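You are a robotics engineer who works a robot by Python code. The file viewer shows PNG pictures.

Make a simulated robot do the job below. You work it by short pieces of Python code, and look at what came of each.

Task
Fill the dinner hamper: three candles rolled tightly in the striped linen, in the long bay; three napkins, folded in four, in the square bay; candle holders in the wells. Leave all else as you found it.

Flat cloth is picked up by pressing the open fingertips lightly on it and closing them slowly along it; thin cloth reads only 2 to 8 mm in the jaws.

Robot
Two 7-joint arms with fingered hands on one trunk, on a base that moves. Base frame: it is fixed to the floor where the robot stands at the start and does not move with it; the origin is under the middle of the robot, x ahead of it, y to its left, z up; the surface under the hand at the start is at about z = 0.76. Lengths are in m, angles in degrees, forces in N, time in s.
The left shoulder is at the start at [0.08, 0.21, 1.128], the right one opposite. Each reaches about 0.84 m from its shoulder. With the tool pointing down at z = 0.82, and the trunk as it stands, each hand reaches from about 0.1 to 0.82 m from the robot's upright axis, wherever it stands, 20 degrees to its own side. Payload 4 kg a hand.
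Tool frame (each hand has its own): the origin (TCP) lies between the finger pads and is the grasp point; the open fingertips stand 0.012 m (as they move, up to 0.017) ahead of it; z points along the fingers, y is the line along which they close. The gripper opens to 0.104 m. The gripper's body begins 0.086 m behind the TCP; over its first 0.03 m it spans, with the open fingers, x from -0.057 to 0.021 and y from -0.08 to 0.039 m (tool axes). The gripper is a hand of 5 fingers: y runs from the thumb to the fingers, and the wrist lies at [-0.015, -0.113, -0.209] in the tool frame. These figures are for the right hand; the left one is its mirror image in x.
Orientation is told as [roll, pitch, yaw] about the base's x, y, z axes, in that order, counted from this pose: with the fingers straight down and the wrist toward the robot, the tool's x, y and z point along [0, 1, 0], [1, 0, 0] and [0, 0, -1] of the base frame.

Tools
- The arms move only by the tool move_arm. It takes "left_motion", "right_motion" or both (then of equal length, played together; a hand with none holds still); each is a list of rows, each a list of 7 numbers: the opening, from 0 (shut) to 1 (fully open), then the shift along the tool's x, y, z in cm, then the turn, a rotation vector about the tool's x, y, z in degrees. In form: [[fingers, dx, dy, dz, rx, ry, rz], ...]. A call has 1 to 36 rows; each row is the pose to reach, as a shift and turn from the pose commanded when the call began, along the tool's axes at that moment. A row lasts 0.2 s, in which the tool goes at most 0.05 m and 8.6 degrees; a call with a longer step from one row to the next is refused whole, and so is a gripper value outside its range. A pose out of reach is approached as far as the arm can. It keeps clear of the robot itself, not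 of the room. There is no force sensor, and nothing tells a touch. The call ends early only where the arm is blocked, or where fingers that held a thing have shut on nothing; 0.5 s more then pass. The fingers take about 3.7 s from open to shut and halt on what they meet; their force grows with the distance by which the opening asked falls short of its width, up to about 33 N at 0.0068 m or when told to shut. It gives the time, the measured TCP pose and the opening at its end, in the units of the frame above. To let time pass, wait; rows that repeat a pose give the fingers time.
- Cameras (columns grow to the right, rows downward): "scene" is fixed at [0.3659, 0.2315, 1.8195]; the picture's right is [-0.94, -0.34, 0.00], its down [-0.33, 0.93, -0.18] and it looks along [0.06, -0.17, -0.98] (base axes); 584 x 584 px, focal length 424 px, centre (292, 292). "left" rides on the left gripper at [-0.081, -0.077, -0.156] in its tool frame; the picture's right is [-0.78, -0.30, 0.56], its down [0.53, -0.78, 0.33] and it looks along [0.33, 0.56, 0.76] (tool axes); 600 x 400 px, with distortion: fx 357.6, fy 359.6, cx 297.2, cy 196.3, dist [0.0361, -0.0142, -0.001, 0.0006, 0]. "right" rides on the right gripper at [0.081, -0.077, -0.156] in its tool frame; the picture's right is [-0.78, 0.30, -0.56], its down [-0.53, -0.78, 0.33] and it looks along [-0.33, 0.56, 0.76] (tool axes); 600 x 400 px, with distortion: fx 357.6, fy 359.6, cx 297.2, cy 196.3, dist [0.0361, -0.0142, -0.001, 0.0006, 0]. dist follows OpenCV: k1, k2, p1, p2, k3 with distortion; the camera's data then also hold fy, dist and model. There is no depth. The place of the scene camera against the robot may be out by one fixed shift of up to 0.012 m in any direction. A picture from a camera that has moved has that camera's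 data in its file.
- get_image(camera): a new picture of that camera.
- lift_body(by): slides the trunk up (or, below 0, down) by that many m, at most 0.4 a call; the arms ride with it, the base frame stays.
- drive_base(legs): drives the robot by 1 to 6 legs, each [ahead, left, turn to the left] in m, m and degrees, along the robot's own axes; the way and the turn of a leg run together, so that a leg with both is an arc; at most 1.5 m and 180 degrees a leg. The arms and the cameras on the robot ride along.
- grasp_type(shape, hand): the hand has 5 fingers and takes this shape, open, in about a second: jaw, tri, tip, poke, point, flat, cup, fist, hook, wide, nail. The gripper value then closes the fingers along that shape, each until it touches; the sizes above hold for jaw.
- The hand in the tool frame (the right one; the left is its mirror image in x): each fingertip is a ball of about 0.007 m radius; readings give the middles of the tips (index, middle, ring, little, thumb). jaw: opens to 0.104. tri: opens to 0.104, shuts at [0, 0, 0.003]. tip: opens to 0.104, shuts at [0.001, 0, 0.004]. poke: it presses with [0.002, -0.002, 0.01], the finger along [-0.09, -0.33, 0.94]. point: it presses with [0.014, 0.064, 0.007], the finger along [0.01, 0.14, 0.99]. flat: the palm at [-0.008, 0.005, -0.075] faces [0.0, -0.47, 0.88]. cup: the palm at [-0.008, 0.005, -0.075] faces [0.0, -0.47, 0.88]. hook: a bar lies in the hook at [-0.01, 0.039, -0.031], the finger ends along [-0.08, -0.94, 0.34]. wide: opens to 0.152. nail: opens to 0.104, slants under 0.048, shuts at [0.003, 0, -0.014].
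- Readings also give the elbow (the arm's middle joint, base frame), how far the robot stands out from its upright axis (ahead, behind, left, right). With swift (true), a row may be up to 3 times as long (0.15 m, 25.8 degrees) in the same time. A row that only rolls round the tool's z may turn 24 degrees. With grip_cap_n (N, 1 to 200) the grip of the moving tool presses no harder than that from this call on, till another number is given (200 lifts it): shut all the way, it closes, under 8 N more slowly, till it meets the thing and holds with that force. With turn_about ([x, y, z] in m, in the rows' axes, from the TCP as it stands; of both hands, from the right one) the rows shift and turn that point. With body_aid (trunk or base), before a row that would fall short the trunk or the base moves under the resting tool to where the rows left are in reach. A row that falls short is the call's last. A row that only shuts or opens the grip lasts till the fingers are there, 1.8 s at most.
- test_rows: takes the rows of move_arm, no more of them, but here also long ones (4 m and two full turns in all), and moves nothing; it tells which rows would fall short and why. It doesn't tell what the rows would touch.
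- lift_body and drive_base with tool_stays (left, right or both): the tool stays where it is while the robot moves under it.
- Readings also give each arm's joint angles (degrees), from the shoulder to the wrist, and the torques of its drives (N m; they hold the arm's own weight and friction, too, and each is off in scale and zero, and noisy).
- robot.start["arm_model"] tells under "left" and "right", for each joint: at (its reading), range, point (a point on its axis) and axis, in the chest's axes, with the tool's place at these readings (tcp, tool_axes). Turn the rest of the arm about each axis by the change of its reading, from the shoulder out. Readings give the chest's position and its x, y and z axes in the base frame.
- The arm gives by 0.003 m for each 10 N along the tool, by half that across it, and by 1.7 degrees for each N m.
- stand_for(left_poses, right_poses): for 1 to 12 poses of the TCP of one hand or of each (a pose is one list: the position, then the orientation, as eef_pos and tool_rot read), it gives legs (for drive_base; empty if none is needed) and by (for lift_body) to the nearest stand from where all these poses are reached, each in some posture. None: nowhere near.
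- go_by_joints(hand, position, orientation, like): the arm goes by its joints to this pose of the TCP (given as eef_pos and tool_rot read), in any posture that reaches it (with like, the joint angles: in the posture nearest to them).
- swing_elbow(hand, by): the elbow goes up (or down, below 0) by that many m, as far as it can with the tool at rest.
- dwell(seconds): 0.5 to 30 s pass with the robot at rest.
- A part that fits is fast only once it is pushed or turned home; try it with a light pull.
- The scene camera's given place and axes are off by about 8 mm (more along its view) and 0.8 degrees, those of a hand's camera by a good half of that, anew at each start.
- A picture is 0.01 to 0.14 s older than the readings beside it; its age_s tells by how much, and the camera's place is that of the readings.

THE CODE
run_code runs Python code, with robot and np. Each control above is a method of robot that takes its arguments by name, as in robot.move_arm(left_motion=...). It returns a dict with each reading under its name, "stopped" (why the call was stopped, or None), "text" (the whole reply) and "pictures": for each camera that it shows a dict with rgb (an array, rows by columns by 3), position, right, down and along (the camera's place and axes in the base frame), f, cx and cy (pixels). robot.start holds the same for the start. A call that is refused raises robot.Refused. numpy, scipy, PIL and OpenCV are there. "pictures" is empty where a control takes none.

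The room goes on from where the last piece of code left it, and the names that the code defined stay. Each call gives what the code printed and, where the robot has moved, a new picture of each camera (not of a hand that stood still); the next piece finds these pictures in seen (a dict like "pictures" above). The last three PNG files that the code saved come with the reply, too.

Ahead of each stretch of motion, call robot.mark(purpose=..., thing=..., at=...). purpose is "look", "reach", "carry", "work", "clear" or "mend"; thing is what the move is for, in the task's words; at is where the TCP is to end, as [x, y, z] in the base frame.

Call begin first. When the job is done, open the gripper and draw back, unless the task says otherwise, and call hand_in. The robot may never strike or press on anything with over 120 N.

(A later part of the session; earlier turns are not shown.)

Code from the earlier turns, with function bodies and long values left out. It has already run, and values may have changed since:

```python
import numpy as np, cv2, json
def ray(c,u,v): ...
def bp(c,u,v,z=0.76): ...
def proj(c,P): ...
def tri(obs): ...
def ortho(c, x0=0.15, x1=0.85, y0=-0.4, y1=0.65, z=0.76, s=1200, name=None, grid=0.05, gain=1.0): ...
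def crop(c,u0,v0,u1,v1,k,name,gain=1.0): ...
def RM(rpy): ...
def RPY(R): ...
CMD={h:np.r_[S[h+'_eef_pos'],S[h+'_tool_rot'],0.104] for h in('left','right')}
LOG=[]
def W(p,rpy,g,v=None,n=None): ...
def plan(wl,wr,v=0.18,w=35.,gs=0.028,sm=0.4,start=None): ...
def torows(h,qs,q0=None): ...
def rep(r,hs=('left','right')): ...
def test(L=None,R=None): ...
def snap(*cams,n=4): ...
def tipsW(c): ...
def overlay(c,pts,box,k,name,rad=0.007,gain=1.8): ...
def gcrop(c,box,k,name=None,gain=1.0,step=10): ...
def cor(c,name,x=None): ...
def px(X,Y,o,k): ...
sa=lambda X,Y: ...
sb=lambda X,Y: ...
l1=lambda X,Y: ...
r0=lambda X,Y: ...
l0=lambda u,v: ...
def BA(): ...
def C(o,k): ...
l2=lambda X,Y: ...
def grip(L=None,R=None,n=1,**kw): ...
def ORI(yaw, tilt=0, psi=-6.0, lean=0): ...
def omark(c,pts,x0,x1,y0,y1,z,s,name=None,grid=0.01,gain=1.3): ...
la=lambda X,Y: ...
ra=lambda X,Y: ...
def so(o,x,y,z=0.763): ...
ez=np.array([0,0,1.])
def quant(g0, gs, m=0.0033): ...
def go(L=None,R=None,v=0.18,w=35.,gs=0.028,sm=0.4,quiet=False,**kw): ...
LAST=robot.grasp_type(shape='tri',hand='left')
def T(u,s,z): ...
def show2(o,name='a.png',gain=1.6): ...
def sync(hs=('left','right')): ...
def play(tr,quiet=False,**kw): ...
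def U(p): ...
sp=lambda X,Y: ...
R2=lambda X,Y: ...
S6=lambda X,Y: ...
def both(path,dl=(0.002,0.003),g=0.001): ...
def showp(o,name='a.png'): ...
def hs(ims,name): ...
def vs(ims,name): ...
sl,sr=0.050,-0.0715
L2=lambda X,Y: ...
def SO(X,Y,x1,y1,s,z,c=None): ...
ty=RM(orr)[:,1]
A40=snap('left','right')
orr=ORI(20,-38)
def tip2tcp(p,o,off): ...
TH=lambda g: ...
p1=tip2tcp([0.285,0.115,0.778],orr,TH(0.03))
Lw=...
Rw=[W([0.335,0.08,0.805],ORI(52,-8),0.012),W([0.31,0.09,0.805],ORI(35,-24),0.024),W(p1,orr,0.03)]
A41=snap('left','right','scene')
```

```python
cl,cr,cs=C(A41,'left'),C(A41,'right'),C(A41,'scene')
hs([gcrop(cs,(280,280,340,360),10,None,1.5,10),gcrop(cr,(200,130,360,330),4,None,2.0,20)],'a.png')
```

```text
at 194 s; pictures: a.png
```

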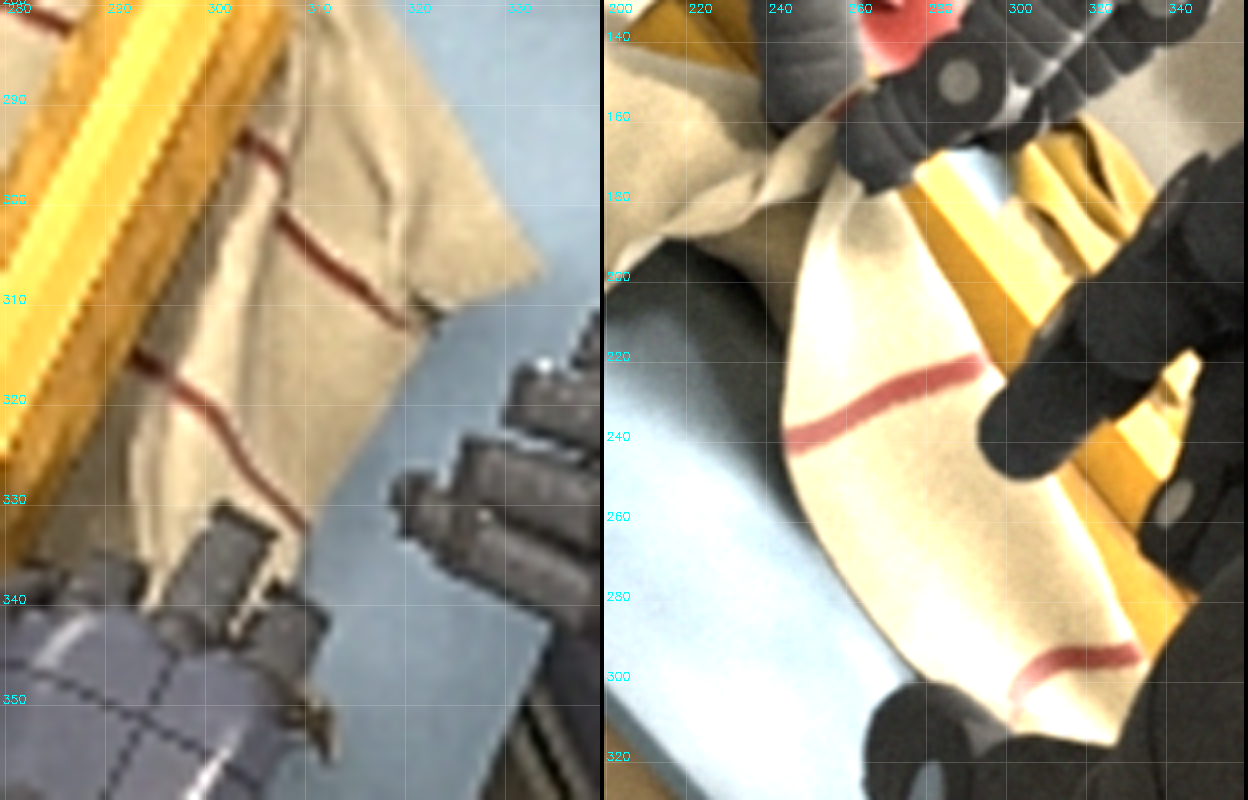

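```python
print(tri([(cs,)+px(308,528,(280,280),10),(cr,)+px(785-604,440,(200,130),4)]))
print('corner',bp(cs,*px(545,268,(280,280),10),0.763),'s4',bp(cs,*px(412,328,(280,280),10),0.764))
for X,Y in((798,300),(790,360),(785,440),(800,510),(840,590),(910,680)):
    o,d=ray(cr,*px(X-604,Y,(200,130),4));print([np.round(o+d*(x-o[0])/d[0],3) for x in(0.335,0.345)])
```

```text
(array([0.3415, 0.1411, 0.7656]), [0.00019421743855960394, 0.00019421743855957556])
corner [0.3072 0.0586 0.763 ] s4 [0.3337 0.0846 0.764 ]
[array([0.335, 0.158, 0.785]), array([0.345, 0.157, 0.781])]
[array([0.335, 0.152, 0.778]), array([0.345, 0.15 , 0.774])]
[array([0.335, 0.143, 0.768]), array([0.345, 0.14 , 0.764])]
[array([0.335, 0.133, 0.762]), array([0.345, 0.13 , 0.758])]
[array([0.335, 0.118, 0.758]), array([0.345, 0.115, 0.753])]
[array([0.335, 0.099, 0.756]), array([0.345, 0.094, 0.751])]
at 194 s; pictures: none, as the robot has not moved
```

```python
Lw=[W(T(-0.046,sl+0.012,0.068),ORI(-90,5,lean=-28),0.001)]
Rw=[W(tip2tcp([0.315,0.118,0.7722],orr,TH(0.03)),orr,0.03)]
go(Lw,Rw,v=0.05)
A42=snap('left','right','scene')
cl,cr,cs=C(A42,'left'),C(A42,'right'),C(A42,'scene')
hs([gcrop(cs,(280,280,340,360),10,None,1.5,10),gcrop(cr,(180,130,360,360),4,None,2.0,20)],'a.png');print(tipsW(A42['right'])[[0,4]])
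```

```text
left pos [0.3743 0.1812 0.8309] rot [-5.9, -27.9, -93.5] gap 0.0065 err mm [-0.1 -0.3  0.4] 
   J [73.3, 63.0, -96.2, 85.7, 129.2, -80.4, -88.2] T [-0.16, 8.17, 4.97, 4.4, 1.2, -0.08, -0.03]
right pos [0.3299 0.124  0.7877] rot [-15.0, -35.2, 18.9] gap 0.0302 err mm [-0.3  0.   0.4] 
   J [-17.7, 21.3, -83.5, 93.0, -52.9, -97.3, 74.1] T [-0.87, 5.43, 2.26, 4.31, -1.14, 0.08, 0.04]
t 195.6 stopped None
[[0.3495 0.1296 0.7973]
 [0.3136 0.1173 0.7722]]
at 196 s; pictures: scene, right, left, a.png
```

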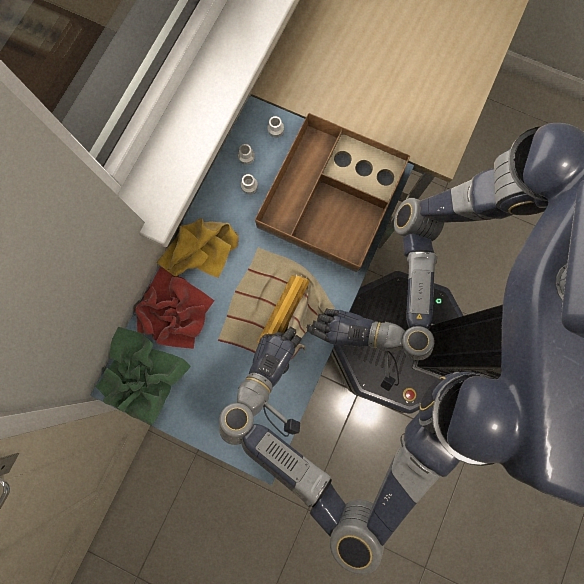

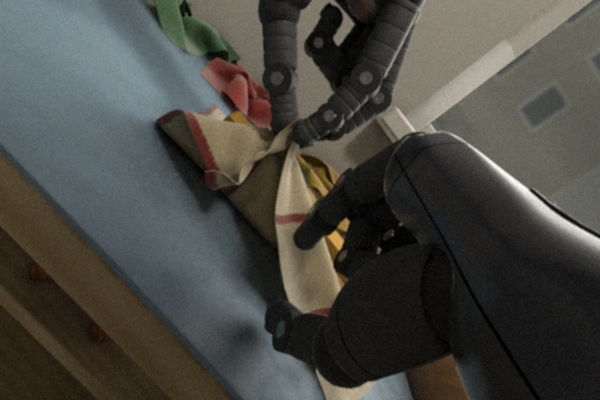

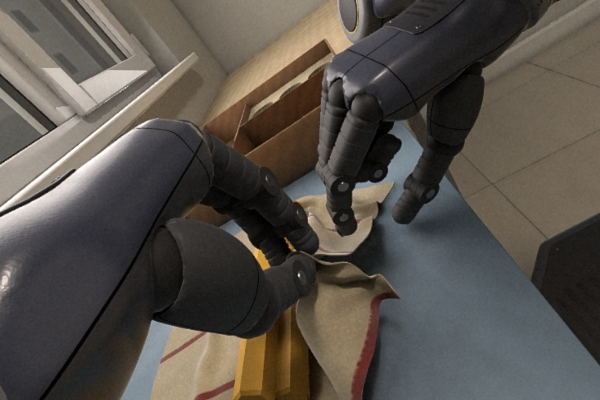

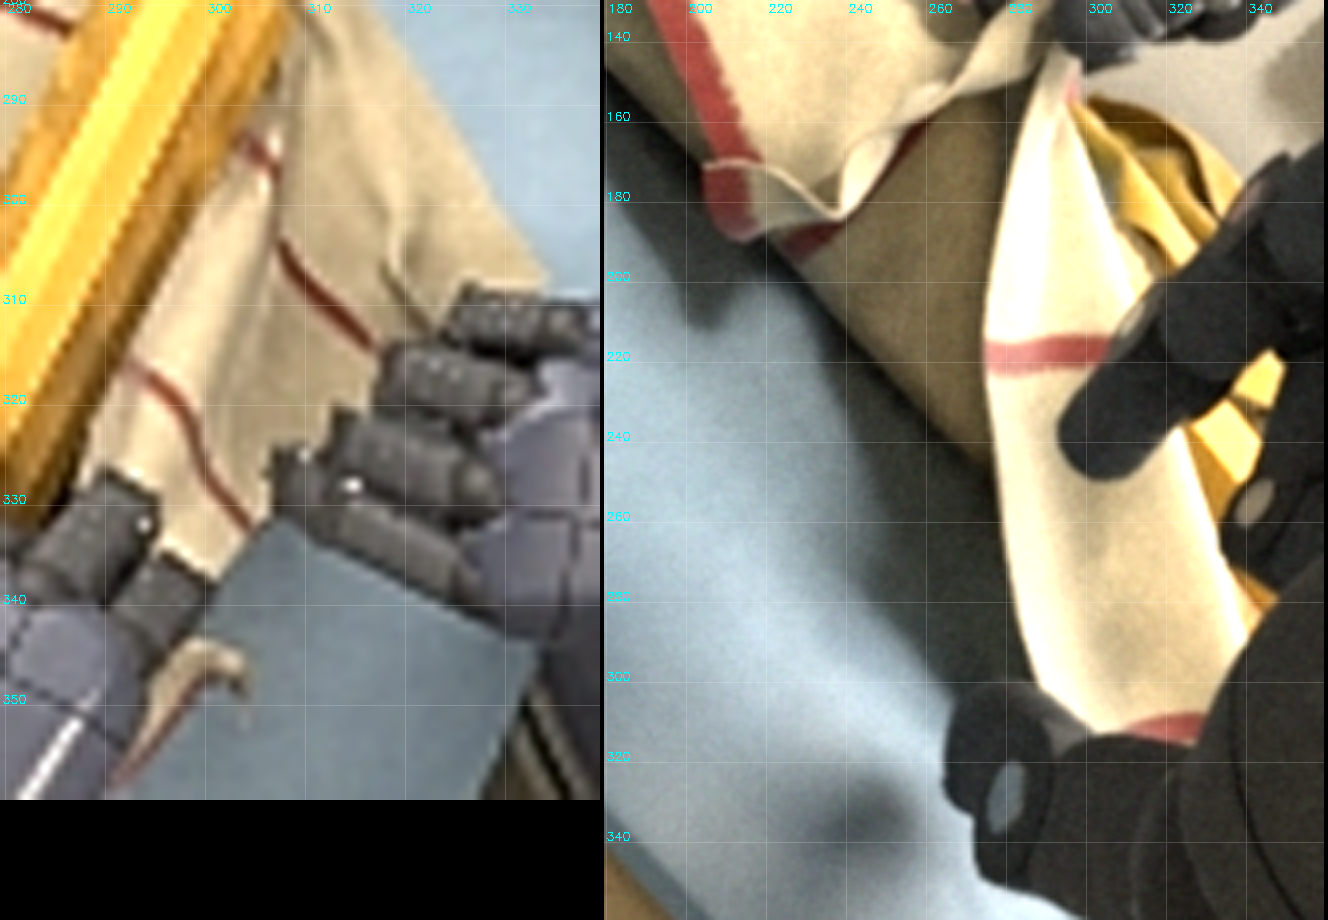

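```python
print(tri([(cs,)+px(254,526,(280,280),10),(cr,)+px(987-604,360,(180,130),4)]))
for X,Y in((992,280),(987,360),(995,470),(1005,570),(1020,640),(1040,690)):
    o,d=ray(cr,*px(X-604,Y,(180,130),4));print([np.round(o+d*(x-o[0])/d[0],3) for x in(0.34,0.35,0.36)])
```

```text
(array([0.3545, 0.1471, 0.7888]), [0.00013123720616735188, 0.00013123720616732597])
[array([0.34 , 0.159, 0.801]), array([0.35 , 0.157, 0.798]), array([0.36 , 0.155, 0.796])]
[array([0.34 , 0.151, 0.793]), array([0.35 , 0.148, 0.79 ]), array([0.36 , 0.146, 0.787])]
[array([0.34 , 0.138, 0.784]), array([0.35 , 0.135, 0.78 ]), array([0.36 , 0.132, 0.777])]
[array([0.34 , 0.126, 0.776]), array([0.35 , 0.122, 0.771]), array([0.36 , 0.118, 0.767])]
[array([0.34 , 0.116, 0.77 ]), array([0.35 , 0.112, 0.766]), array([0.36 , 0.107, 0.761])]
[array([0.34 , 0.108, 0.767]), array([0.35 , 0.103, 0.763]), array([0.36 , 0.098, 0.758])]
at 196 s; pictures: none, as the robot has not moved
```

```python
Rw=[W(tip2tcp(p,orr,TH(0.03)),orr,0.03) for p in([0.336,0.134,0.7705],[0.364,0.132,0.7705])]
go(R=Rw,v=0.04)
A43=snap('left','right')
hs([gcrop(A43['left'],(260,140,420,320),5,None,1.8,500),gcrop(A43['right'],(200,180,380,400),4,None,2.2,500)],'a.png');print(tipsW(A43['right'])[[0,4]])
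```

```text
right pos [0.3776 0.1375 0.7846] rot [-14.9, -35.5, 19.1] gap 0.0294 err mm [-1.6 -0.5 -1. ] 
   J [-17.3, 25.3, -79.0, 88.1, -49.0, -90.6, 74.6] T [0.18, 6.87, 3.68, 3.93, -1.72, 0.43, 0.02]
t 197.9 stopped None
[[0.395  0.1432 0.7932]
 [0.3614 0.1307 0.769 ]]
at 198 s; pictures: scene, right, a.png
```

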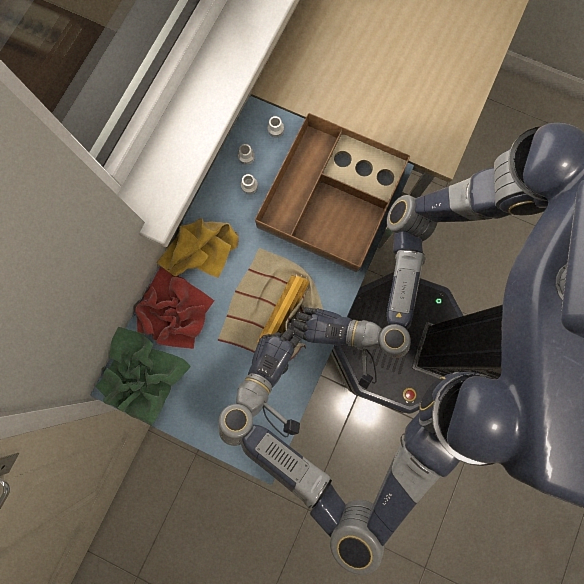

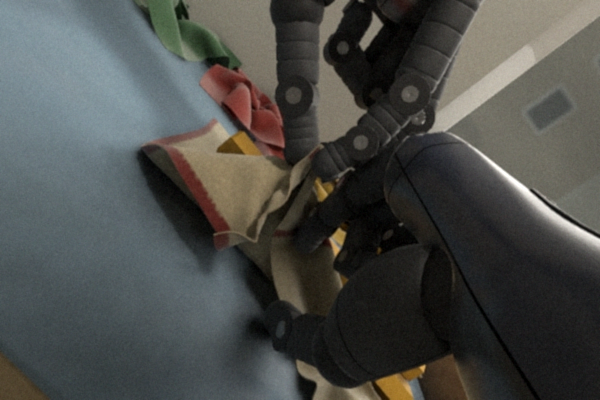

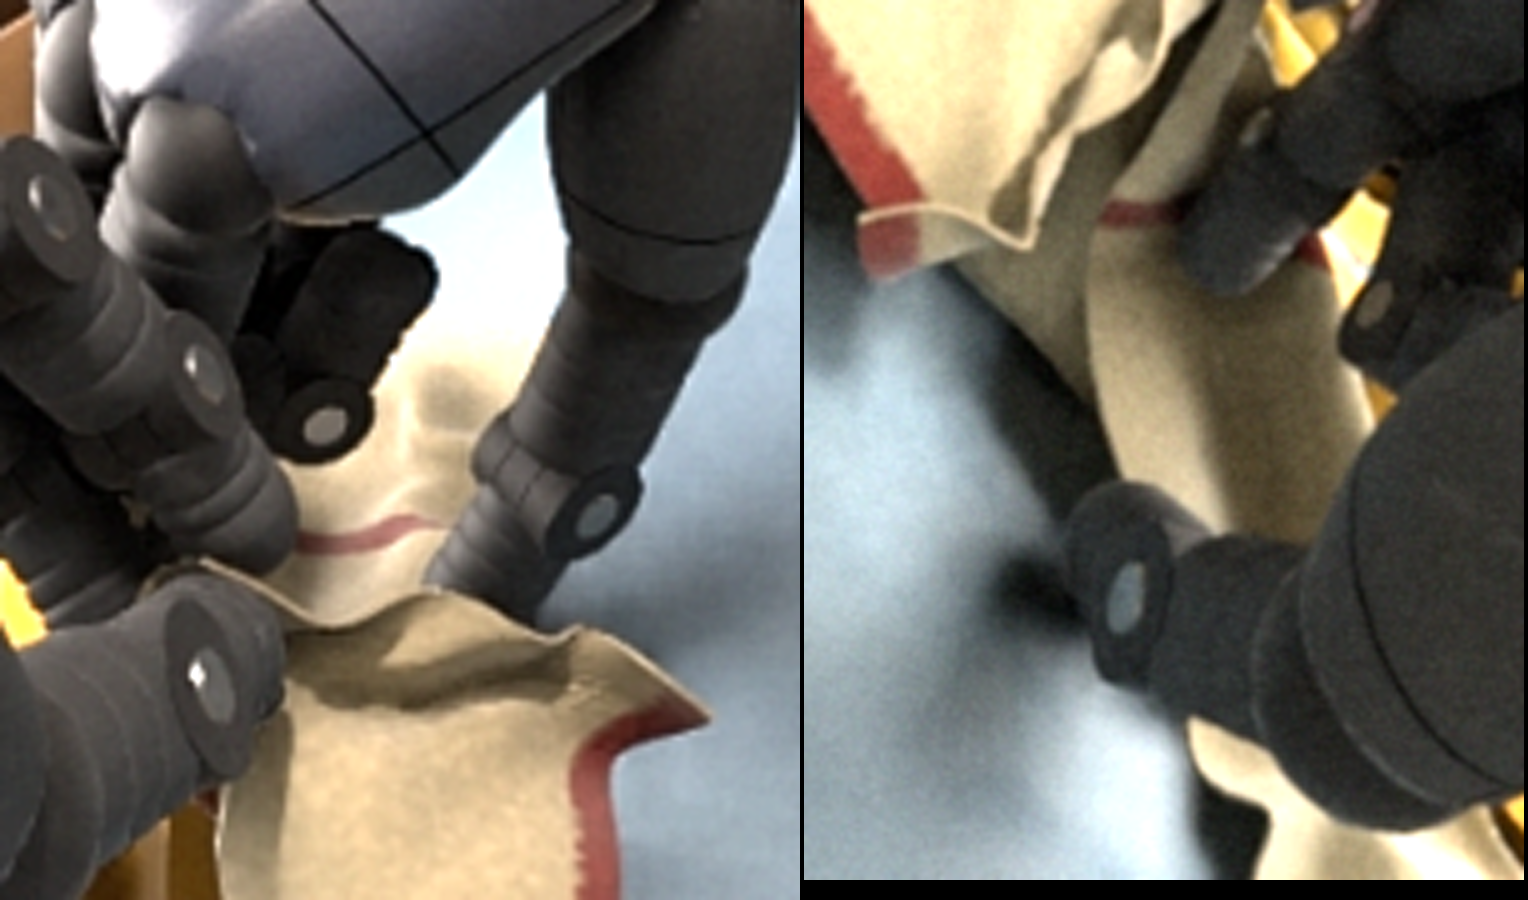

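```python
A44=snap('left','right','scene')
print(CMD)
import inspect
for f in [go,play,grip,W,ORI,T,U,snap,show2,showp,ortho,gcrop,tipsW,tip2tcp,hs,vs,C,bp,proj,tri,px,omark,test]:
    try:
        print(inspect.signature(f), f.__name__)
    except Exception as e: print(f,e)
from PIL import Image
for k in ['left','right','scene']:
    print(k, A44[k].keys())
```

```text
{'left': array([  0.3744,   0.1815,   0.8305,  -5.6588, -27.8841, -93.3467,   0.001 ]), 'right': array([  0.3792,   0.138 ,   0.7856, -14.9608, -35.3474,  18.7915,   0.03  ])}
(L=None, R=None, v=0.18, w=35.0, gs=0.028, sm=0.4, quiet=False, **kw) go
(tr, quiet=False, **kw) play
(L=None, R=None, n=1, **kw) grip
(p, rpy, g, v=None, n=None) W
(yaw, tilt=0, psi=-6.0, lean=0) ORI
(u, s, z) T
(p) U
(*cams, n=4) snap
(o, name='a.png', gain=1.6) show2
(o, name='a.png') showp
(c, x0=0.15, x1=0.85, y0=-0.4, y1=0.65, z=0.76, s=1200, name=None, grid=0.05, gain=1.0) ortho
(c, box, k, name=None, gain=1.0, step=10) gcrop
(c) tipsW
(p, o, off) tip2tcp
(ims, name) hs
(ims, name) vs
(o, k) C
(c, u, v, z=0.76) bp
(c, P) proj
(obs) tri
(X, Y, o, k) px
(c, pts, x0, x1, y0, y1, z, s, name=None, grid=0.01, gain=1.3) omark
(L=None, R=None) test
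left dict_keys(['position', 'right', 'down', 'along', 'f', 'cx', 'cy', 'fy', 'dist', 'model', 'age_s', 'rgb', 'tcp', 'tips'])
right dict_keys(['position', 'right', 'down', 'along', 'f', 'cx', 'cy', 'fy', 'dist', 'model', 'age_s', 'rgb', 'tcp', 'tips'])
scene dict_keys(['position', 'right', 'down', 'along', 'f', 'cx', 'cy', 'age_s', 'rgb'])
at 198 s; pictures: none, as the robot has not moved
```

```python
show2(A44,'a.png')
gcrop(C(A44,'scene'),(150,120,400,330),4,'b.png',gain=1.2,step=20)
```

```text
at 198 s; pictures: a.png, b.png
```

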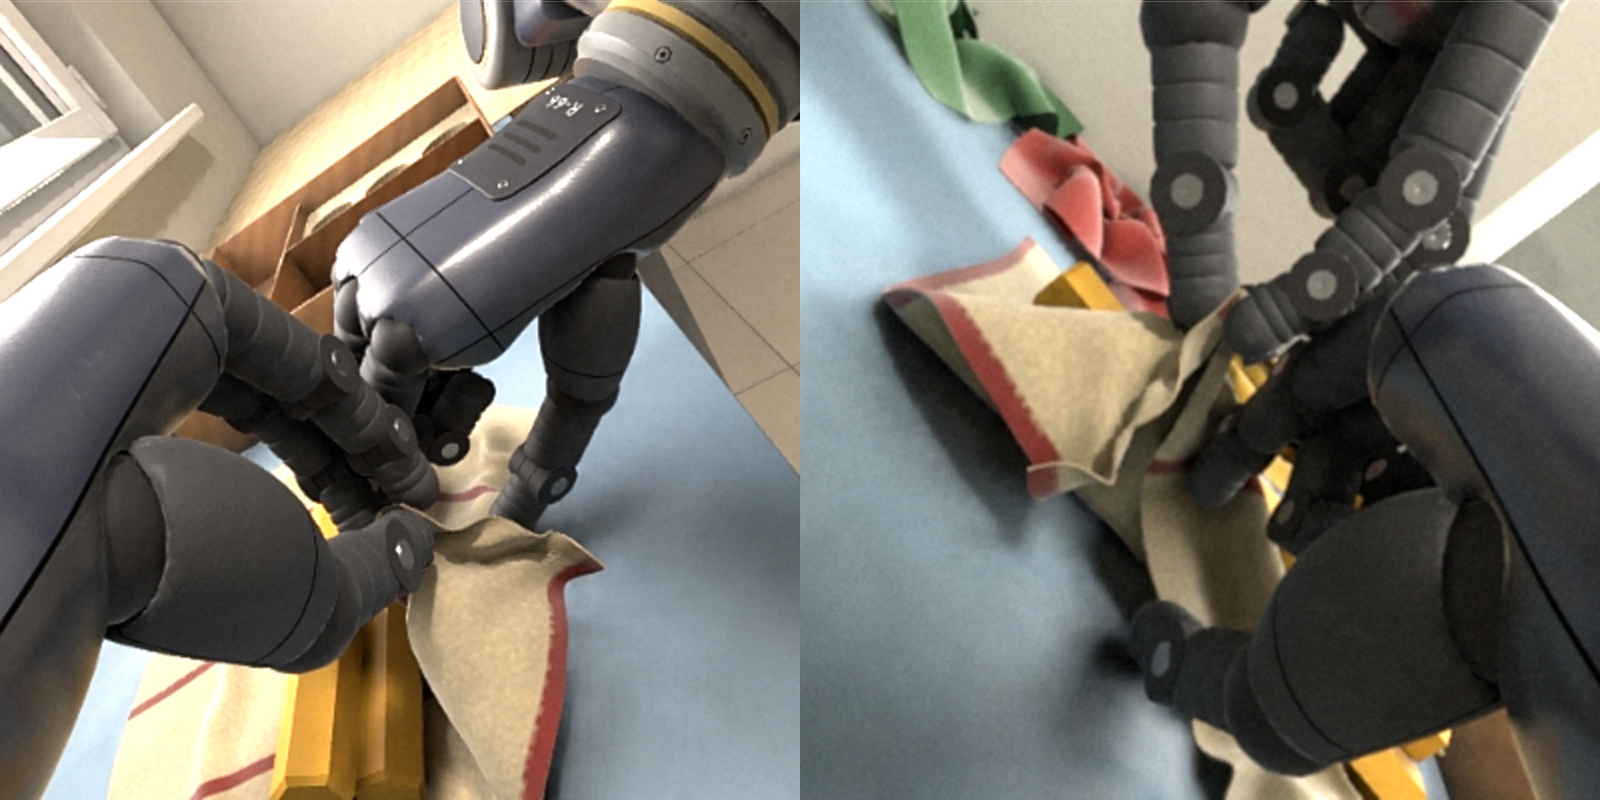

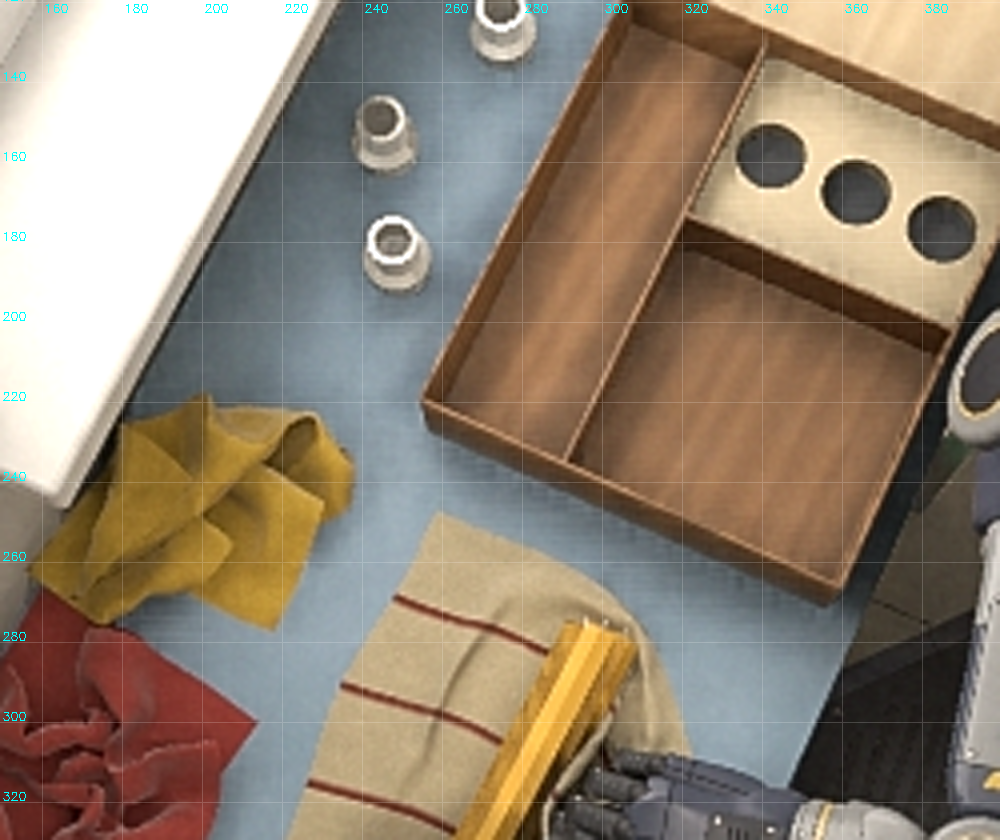

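```python
ortho(C(A44,'scene'),0.2,0.62,-0.08,0.36,0.765,2200,'a.png',0.05,1.3)
Image.fromarray(A44['scene']['rgb']).resize((1168,1168),Image.LANCZOS).save('b.png')
Image.fromarray(np.hstack([gcrop(A44['left'],(0,0,600,400),1.5,None,1.5,500),gcrop(A44['right'],(0,0,600,400),1.5,None,1.5,500)])).save('c.png') if False else None
hs([gcrop(A44['right'],(100,80,400,400),3,None,1.7,20)],'c.png')
print(tipsW(A44['left']),tipsW(A44['right']))
```

```text
[[0.3681 0.1752 0.8331]
 [0.3864 0.1757 0.8316]
 [0.4093 0.213  0.8855]
 [0.422  0.2169 0.8864]
 [0.3764 0.1858 0.828 ]] [[0.395  0.1432 0.7932]
 [0.3472 0.1308 0.822 ]
 [0.3423 0.1146 0.8297]
 [0.3386 0.1036 0.836 ]
 [0.3614 0.1307 0.769 ]]
at 198 s; pictures: a.png, b.png, c.png
```

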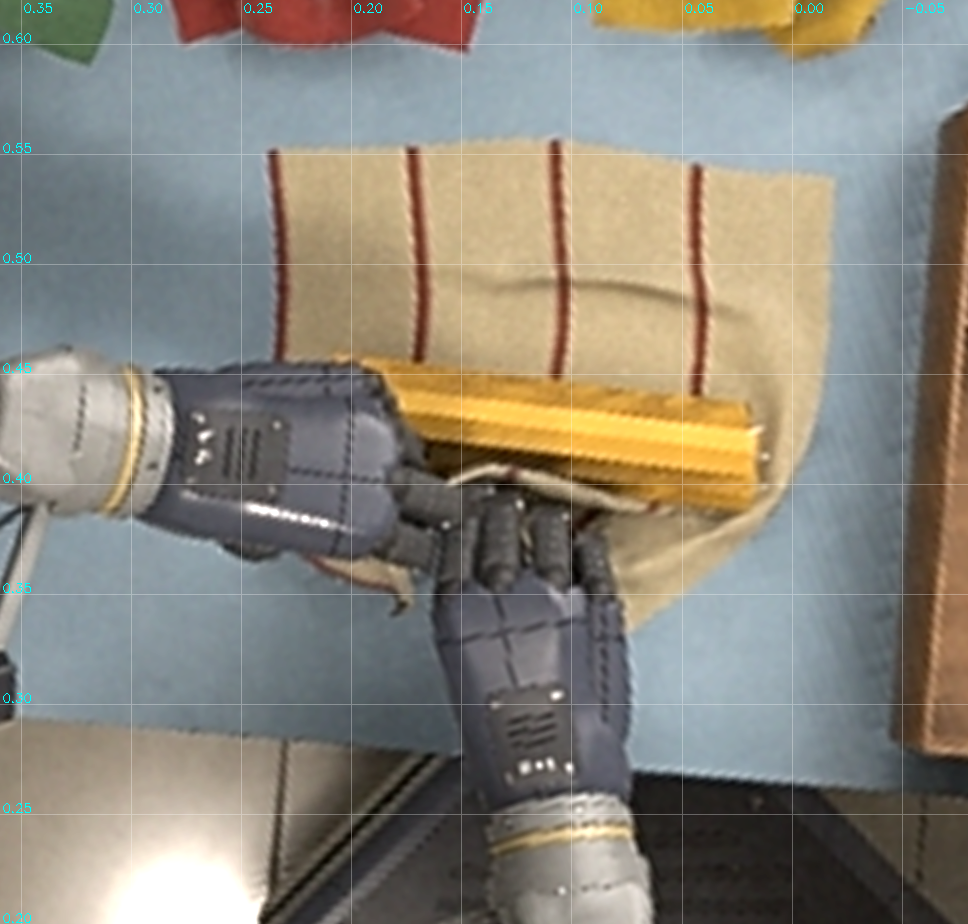

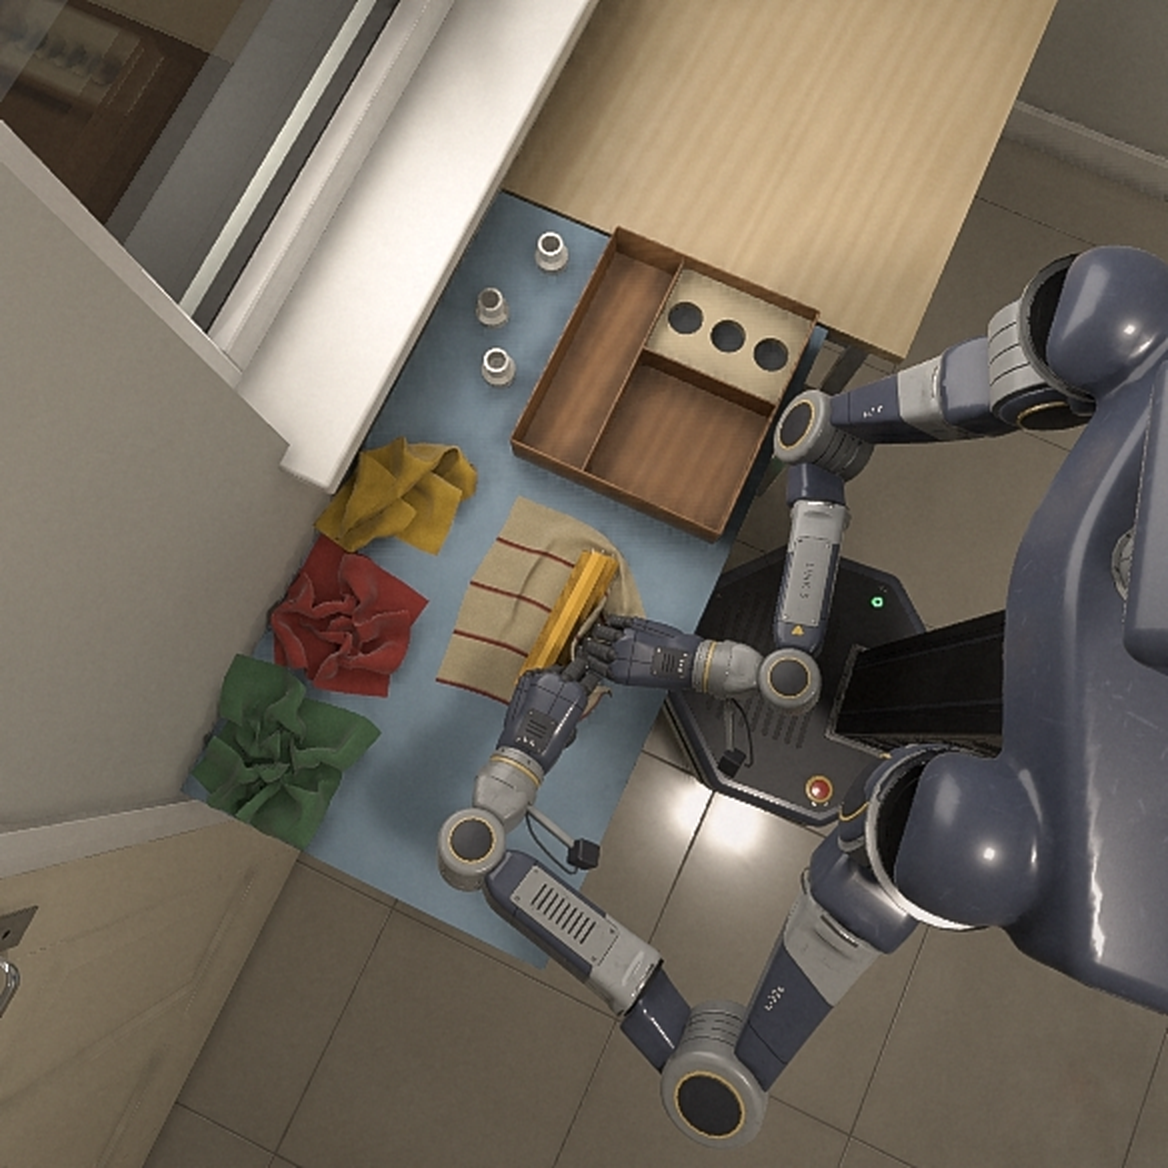

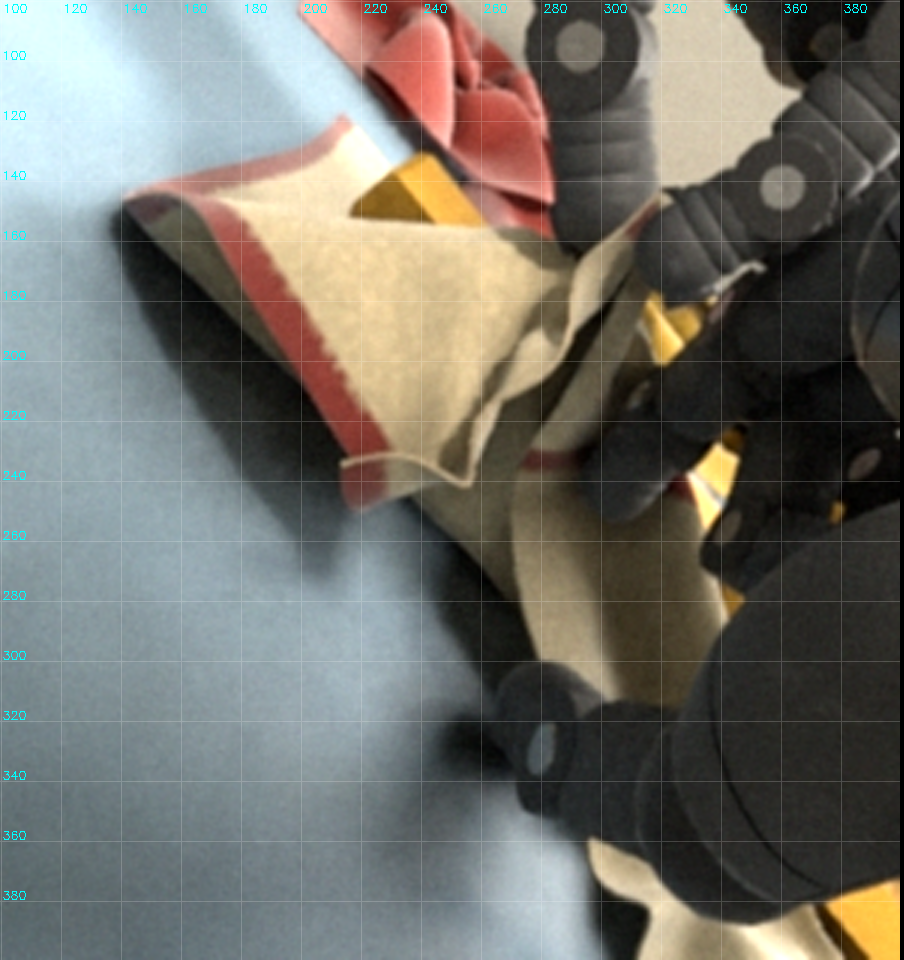

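```python
cl=C(A44,'left');cr=C(A44,'right');cs=C(A44,'scene')
hs([gcrop(A44['left'],(280,180,420,320),6,None,1.4,10),gcrop(A44['right'],(220,200,360,340),6,None,1.8,10)],'a.png')
for P in tipsW(A44['right'])[[0,4]]:
    print(proj(cl,P),proj(cr,P))
print(cl['position'],cr['position'])
```

```text
[299.7654 272.3891] [305.1528 239.6119]
[355.5066 258.5315] [282.4985 315.912 ]
[0.3201 0.3304 0.9368] [0.2131 0.2071 0.8449]
at 198 s; pictures: a.png
```

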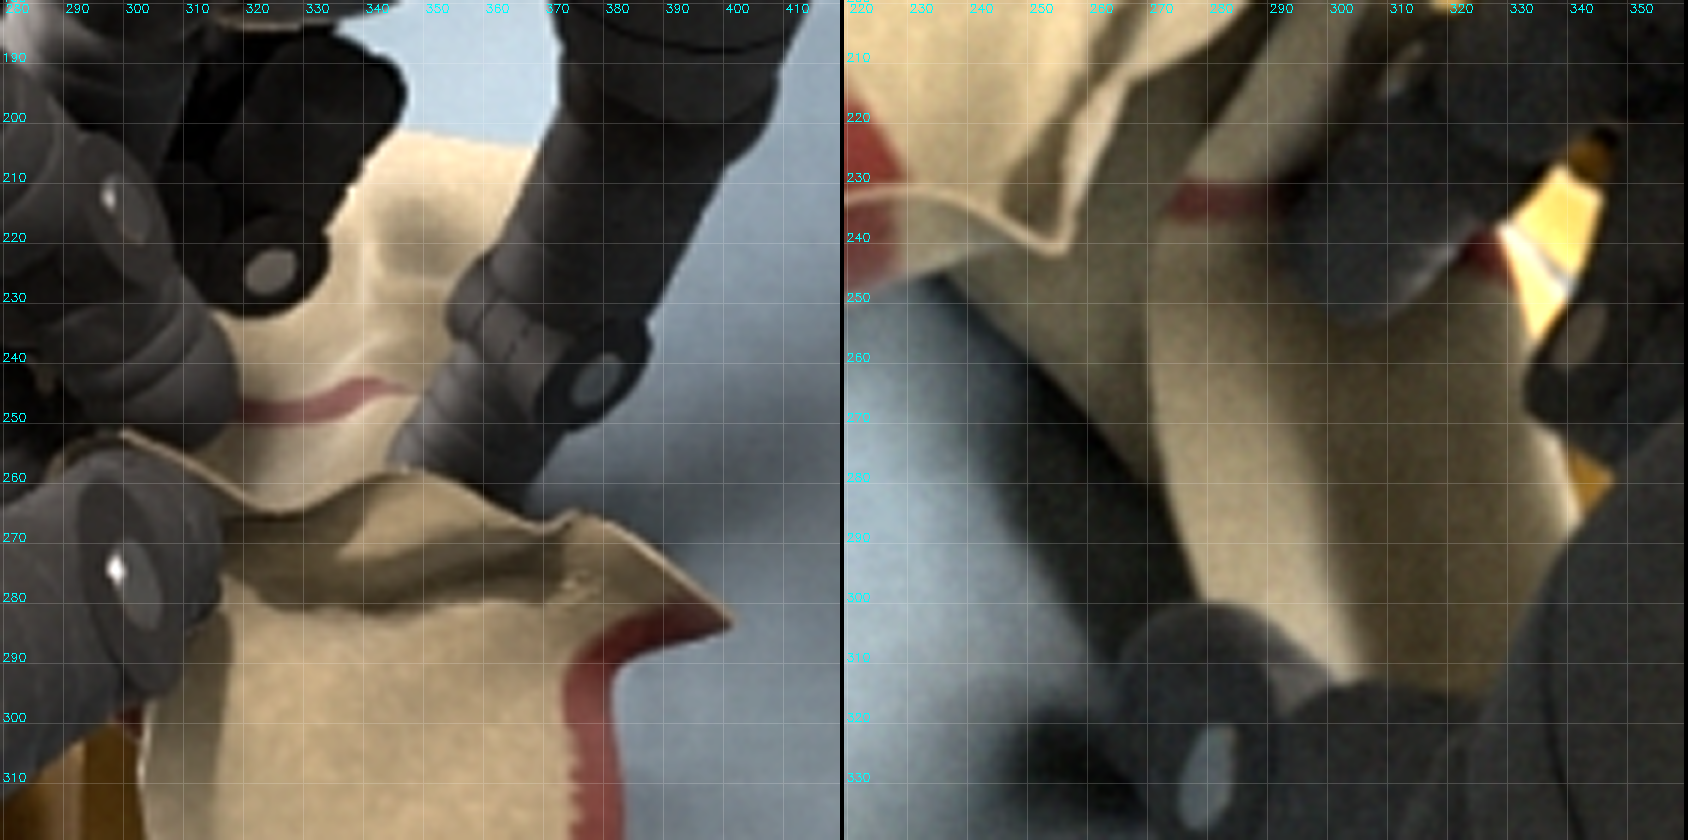

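```python
print(tri([(cl,347,244),(cr,273,233)]))
print(tri([(cl,401,283),(cr,215,250)]))
for uv in [(272,240),(270,260),(274,283),(279,299),(297,360),(300,372),(318,380),(314,399)]:
    print(uv,[np.round(bp(cr,*uv,z),4) for z in (0.7625,0.77,0.78)])
for uv in [(237,226),(250,245),(272,280)]:
    print(uv,[np.round(U(bp(cr,*uv,z)),4) for z in (0.7625,0.77,0.78)])
for uv in [(330,245),(341,285)]:
    print(uv,[np.round(U(bp(cr,*uv,z)),4) for z in (0.78,0.79,0.80)])
```

```text
(array([0.353 , 0.1651, 0.802 ]), [0.0066173072132504635, 0.006617307213250489])
(array([0.3389, 0.1812, 0.7794]), [0.0003904922746437979, 0.00039049227464374735])
(272, 240) [array([0.4395, 0.1416, 0.7625]), array([0.4189, 0.1476, 0.77  ]), array([0.3914, 0.1555, 0.78  ])]
(270, 260) [array([0.4129, 0.1399, 0.7625]), array([0.3947, 0.146 , 0.77  ]), array([0.3704, 0.1542, 0.78  ])]
(274, 283) [array([0.3942, 0.1337, 0.7625]), array([0.3777, 0.1404, 0.77  ]), array([0.3557, 0.1493, 0.78  ])]
(279, 299) [array([0.3848, 0.1282, 0.7625]), array([0.3692, 0.1354, 0.77  ]), array([0.3483, 0.1449, 0.78  ])]
(297, 360) [array([0.3541, 0.1115, 0.7625]), array([0.3413, 0.1202, 0.77  ]), array([0.3242, 0.1318, 0.78  ])]
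(300, 372) [array([0.3487, 0.1091, 0.7625]), array([0.3363, 0.118 , 0.77  ]), array([0.3199, 0.1299, 0.78  ])]
(318, 380) [array([0.3552, 0.0952, 0.7625]), array([0.3422, 0.1054, 0.77  ]), array([0.325, 0.119, 0.78 ])]
(314, 399) [array([0.3414, 0.0989, 0.7625]), array([0.3298, 0.1088, 0.77  ]), array([0.3142, 0.1219, 0.78  ])]
(237, 226) [array([-0.0085,  0.0543,  0.    ]), array([-0.0268,  0.0558,  0.0075]), array([-0.0511,  0.0578,  0.0175])]
(250, 245) [array([-0.0122,  0.0411,  0.    ]), array([-0.0301,  0.0437,  0.0075]), array([-0.054 ,  0.0473,  0.0175])]
(272, 280) [array([-0.0207,  0.0185,  0.    ]), array([-0.0379,  0.0232,  0.0075]), array([-0.0608,  0.0296,  0.0175])]
(330, 245) [array([ 0.0759, -0.0134,  0.0175]), array([ 0.032 , -0.0005,  0.0275]), array([-0.0119,  0.0125,  0.0375])]
(341, 285) [array([ 0.0233, -0.0257,  0.0175]), array([-0.0125, -0.0108,  0.0275]), array([-0.0483,  0.004 ,  0.0375])]
at 198 s; pictures: none, as the robot has not moved
```

```python
print(len(LOG))
ims=[]
for o in LOG[-7:-1]:
    print(list(o.keys()), np.round(o['right']['tcp'],3) if 'right' in o else None)
    if 'right' in o: ims.append(np.array(Image.fromarray(gcrop(o['right'],(0,0,600,400),1,None,1.5,1000)).resize((750,500))))
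vs([np.hstack(ims[i:i+2]) for i in range(0,len(ims)-1,2)],'a.png')
ims=[ortho(C(o,'scene'),0.25,0.48,-0.06,0.2,0.765,2000,None,0.05,1.3) for o in LOG[-7:-1] if 'scene' in o]
print([type(i) for i in ims])
vs([np.hstack([np.array(a) for a in ims[i:i+3]]) for i in range(0,len(ims)-2,3)],'b.png')
```

```text
51
['left', 'right'] [ 0.352  0.088  0.772  0.    -0.3   54.1  ]
['left', 'right'] [ 0.358  0.096  0.77   0.     0.    54.1  ]
['left', 'right'] [ 0.354  0.093  0.786  0.     0.1   54.1  ]
['left', 'right', 'scene'] [  0.3     0.121   0.794 -15.    -35.3    18.8  ]
['left', 'right', 'scene'] [  0.33    0.124   0.788 -15.    -35.2    18.9  ]
['left', 'right'] [  0.378   0.138   0.785 -14.9   -35.5    19.1  ]
[<class 'numpy.ndarray'>, <class 'numpy.ndarray'>]
Traceback (most recent call last):
  File "code81", line 9, in <module>
    vs([np.hstack([np.array(a) for a in ims[i:i+3]]) for i in range(0,len(ims)-2,3)],'b.png')
    ~~^^^^^^^^^^^^^^^^^^^^^^^^^^^^^^^^^^^^^^^^^^^^^^^^^^^^^^^^^^^^^^^^^^^^^^^^^^^^^^^^^^^^^^^
  File "code62", line 5, in vs
    Wd=max(i.shape[1] for i in ims);Image.fromarray(np.vstack([np.pad(i,((0,4),(0,Wd-i.shape[1]),(0,0))) for i in ims])).save(name)
ValueError: max() iterable argument is empty
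at 198 s; pictures: a.png
```

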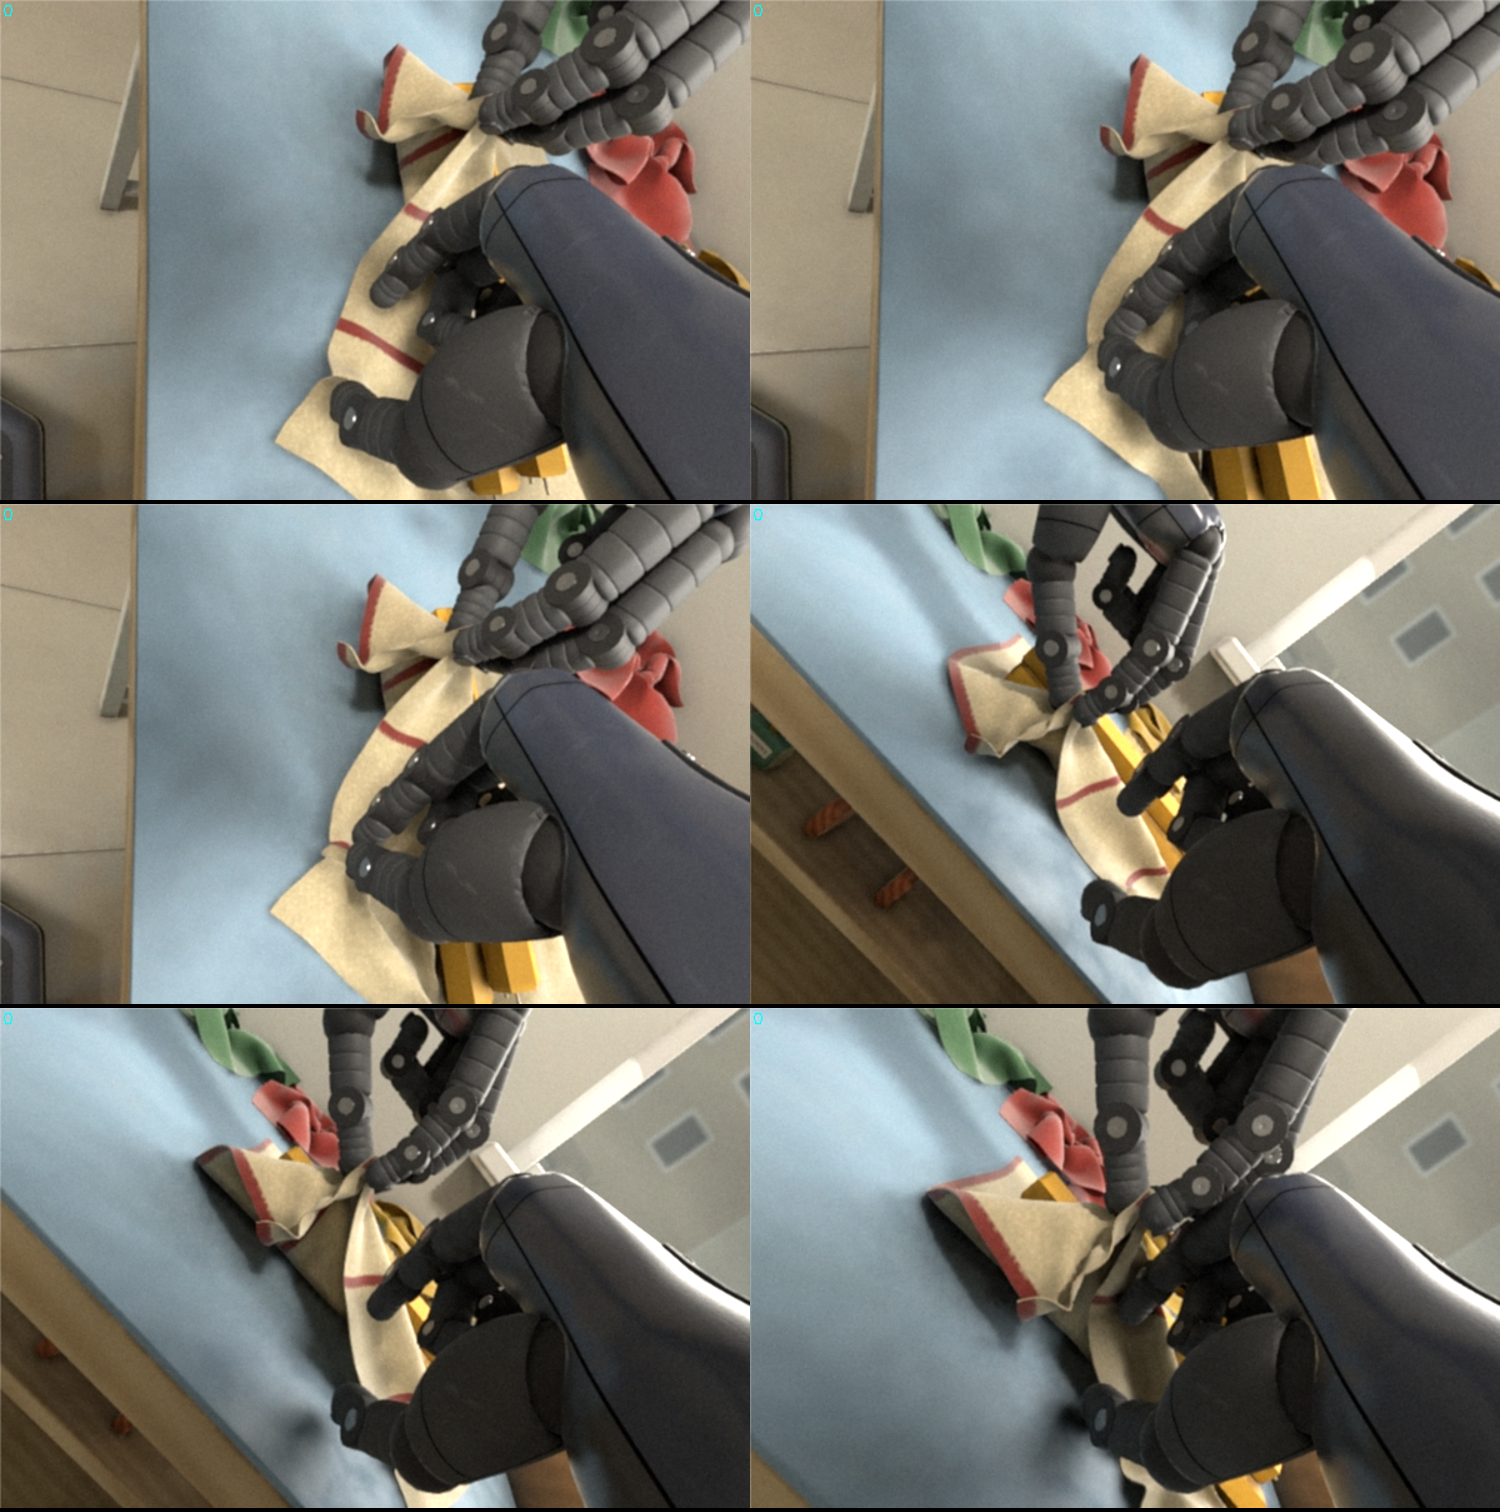

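```python
for yaw in (20,10,0):
    o=ORI(yaw,-40)
    p=tip2tcp([0.335,0.112,0.7705],o,TH(0.045))
    print(yaw,p)
    test([W(T(-0.058,0.062,0.062),ORI(-90,35,lean=-28),0.001)],[W(p,o,0.045)])
```

```text
20 [0.3553 0.12   0.7906]
every row is in reach
left fingertips at the last pose, as now bent (base frame): [[0.355, 0.176, 0.829], [0.37, 0.176, 0.819], [0.418, 0.211, 0.856], [0.43, 0.214, 0.852], [0.361, 0.187, 0.822]]
right fingertips at the last pose, as now bent (base frame): [[0.373, 0.125, 0.8], [0.324, 0.114, 0.827], [0.319, 0.098, 0.834], [0.314, 0.087, 0.84], [0.34, 0.114, 0.774]]
10 [0.3558 0.115  0.7915]
every row is in reach
left fingertips at the last pose, as now bent (base frame): [[0.355, 0.176, 0.829], [0.37, 0.176, 0.819], [0.418, 0.211, 0.856], [0.43, 0.214, 0.852], [0.361, 0.187, 0.822]]
right fingertips at the last pose, as now bent (base frame): [[0.373, 0.116, 0.801], [0.323, 0.109, 0.827], [0.316, 0.093, 0.832], [0.31, 0.082, 0.837], [0.34, 0.112, 0.775]]
0 [0.3556 0.1098 0.7918]
every row is in reach
left fingertips at the last pose, as now bent (base frame): [[0.355, 0.176, 0.829], [0.37, 0.176, 0.819], [0.418, 0.211, 0.856], [0.43, 0.214, 0.852], [0.361, 0.187, 0.822]]
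right fingertips at the last pose, as now bent (base frame): [[0.373, 0.108, 0.802], [0.322, 0.104, 0.826], [0.312, 0.089, 0.829], [0.305, 0.079, 0.833], [0.34, 0.111, 0.775]]
at 198 s; pictures: scene
```

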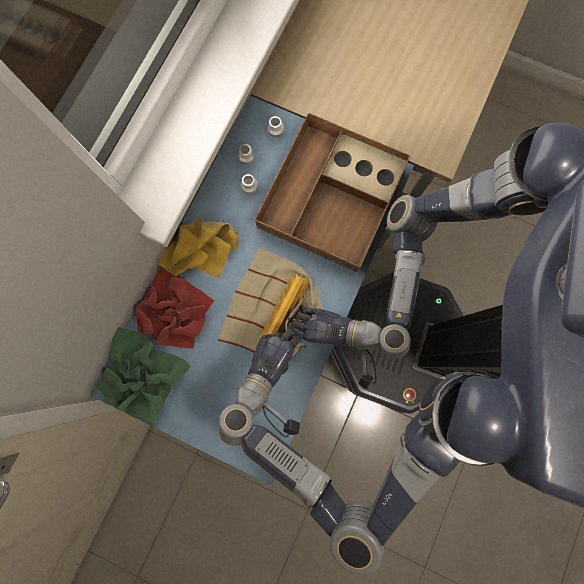

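```python
orr=ORI(8,-40)
p=tip2tcp([0.328,0.124,0.7705],orr,TH(0.045))
robot.mark(purpose='mend',thing='striped linen',at=list(map(float,p)))
go([W(T(-0.058,0.062,0.062),ORI(-90,35,lean=-28),0.001)],[W(p,orr,0.045)],v=0.08,w=30)
A45=snap('left','right','scene');show2(A45,'a.png')
ortho(C(A45,'scene'),0.25,0.5,-0.05,0.28,0.77,3000,'b.png',0.05,1.3);
```

```text
left pos [0.3627 0.1833 0.8243] rot [-38.3, -22.6, -78.9] gap 0.0016 err mm [ 0.2  0.6 -0.2] 
   J [61.7, 65.5, -100.2, 70.9, 137.9, -89.8, -70.3] T [-0.6, 9.21, 5.29, 4.11, 1.1, -0.22, -0.08]
right pos [0.3487 0.1256 0.7917] rot [-6.9, -39.5, 4.4] gap 0.0445 err mm [-0.1 -0.3  0.1] 
   J [-26.9, 24.2, -75.0, 86.1, -53.8, -103.1, 85.1] T [-0.93, 5.96, 2.23, 4.27, -1.06, -0.03, -0.04]
t 199.8 stopped None
at 200 s; pictures: scene, right, left, a.png, b.png
```

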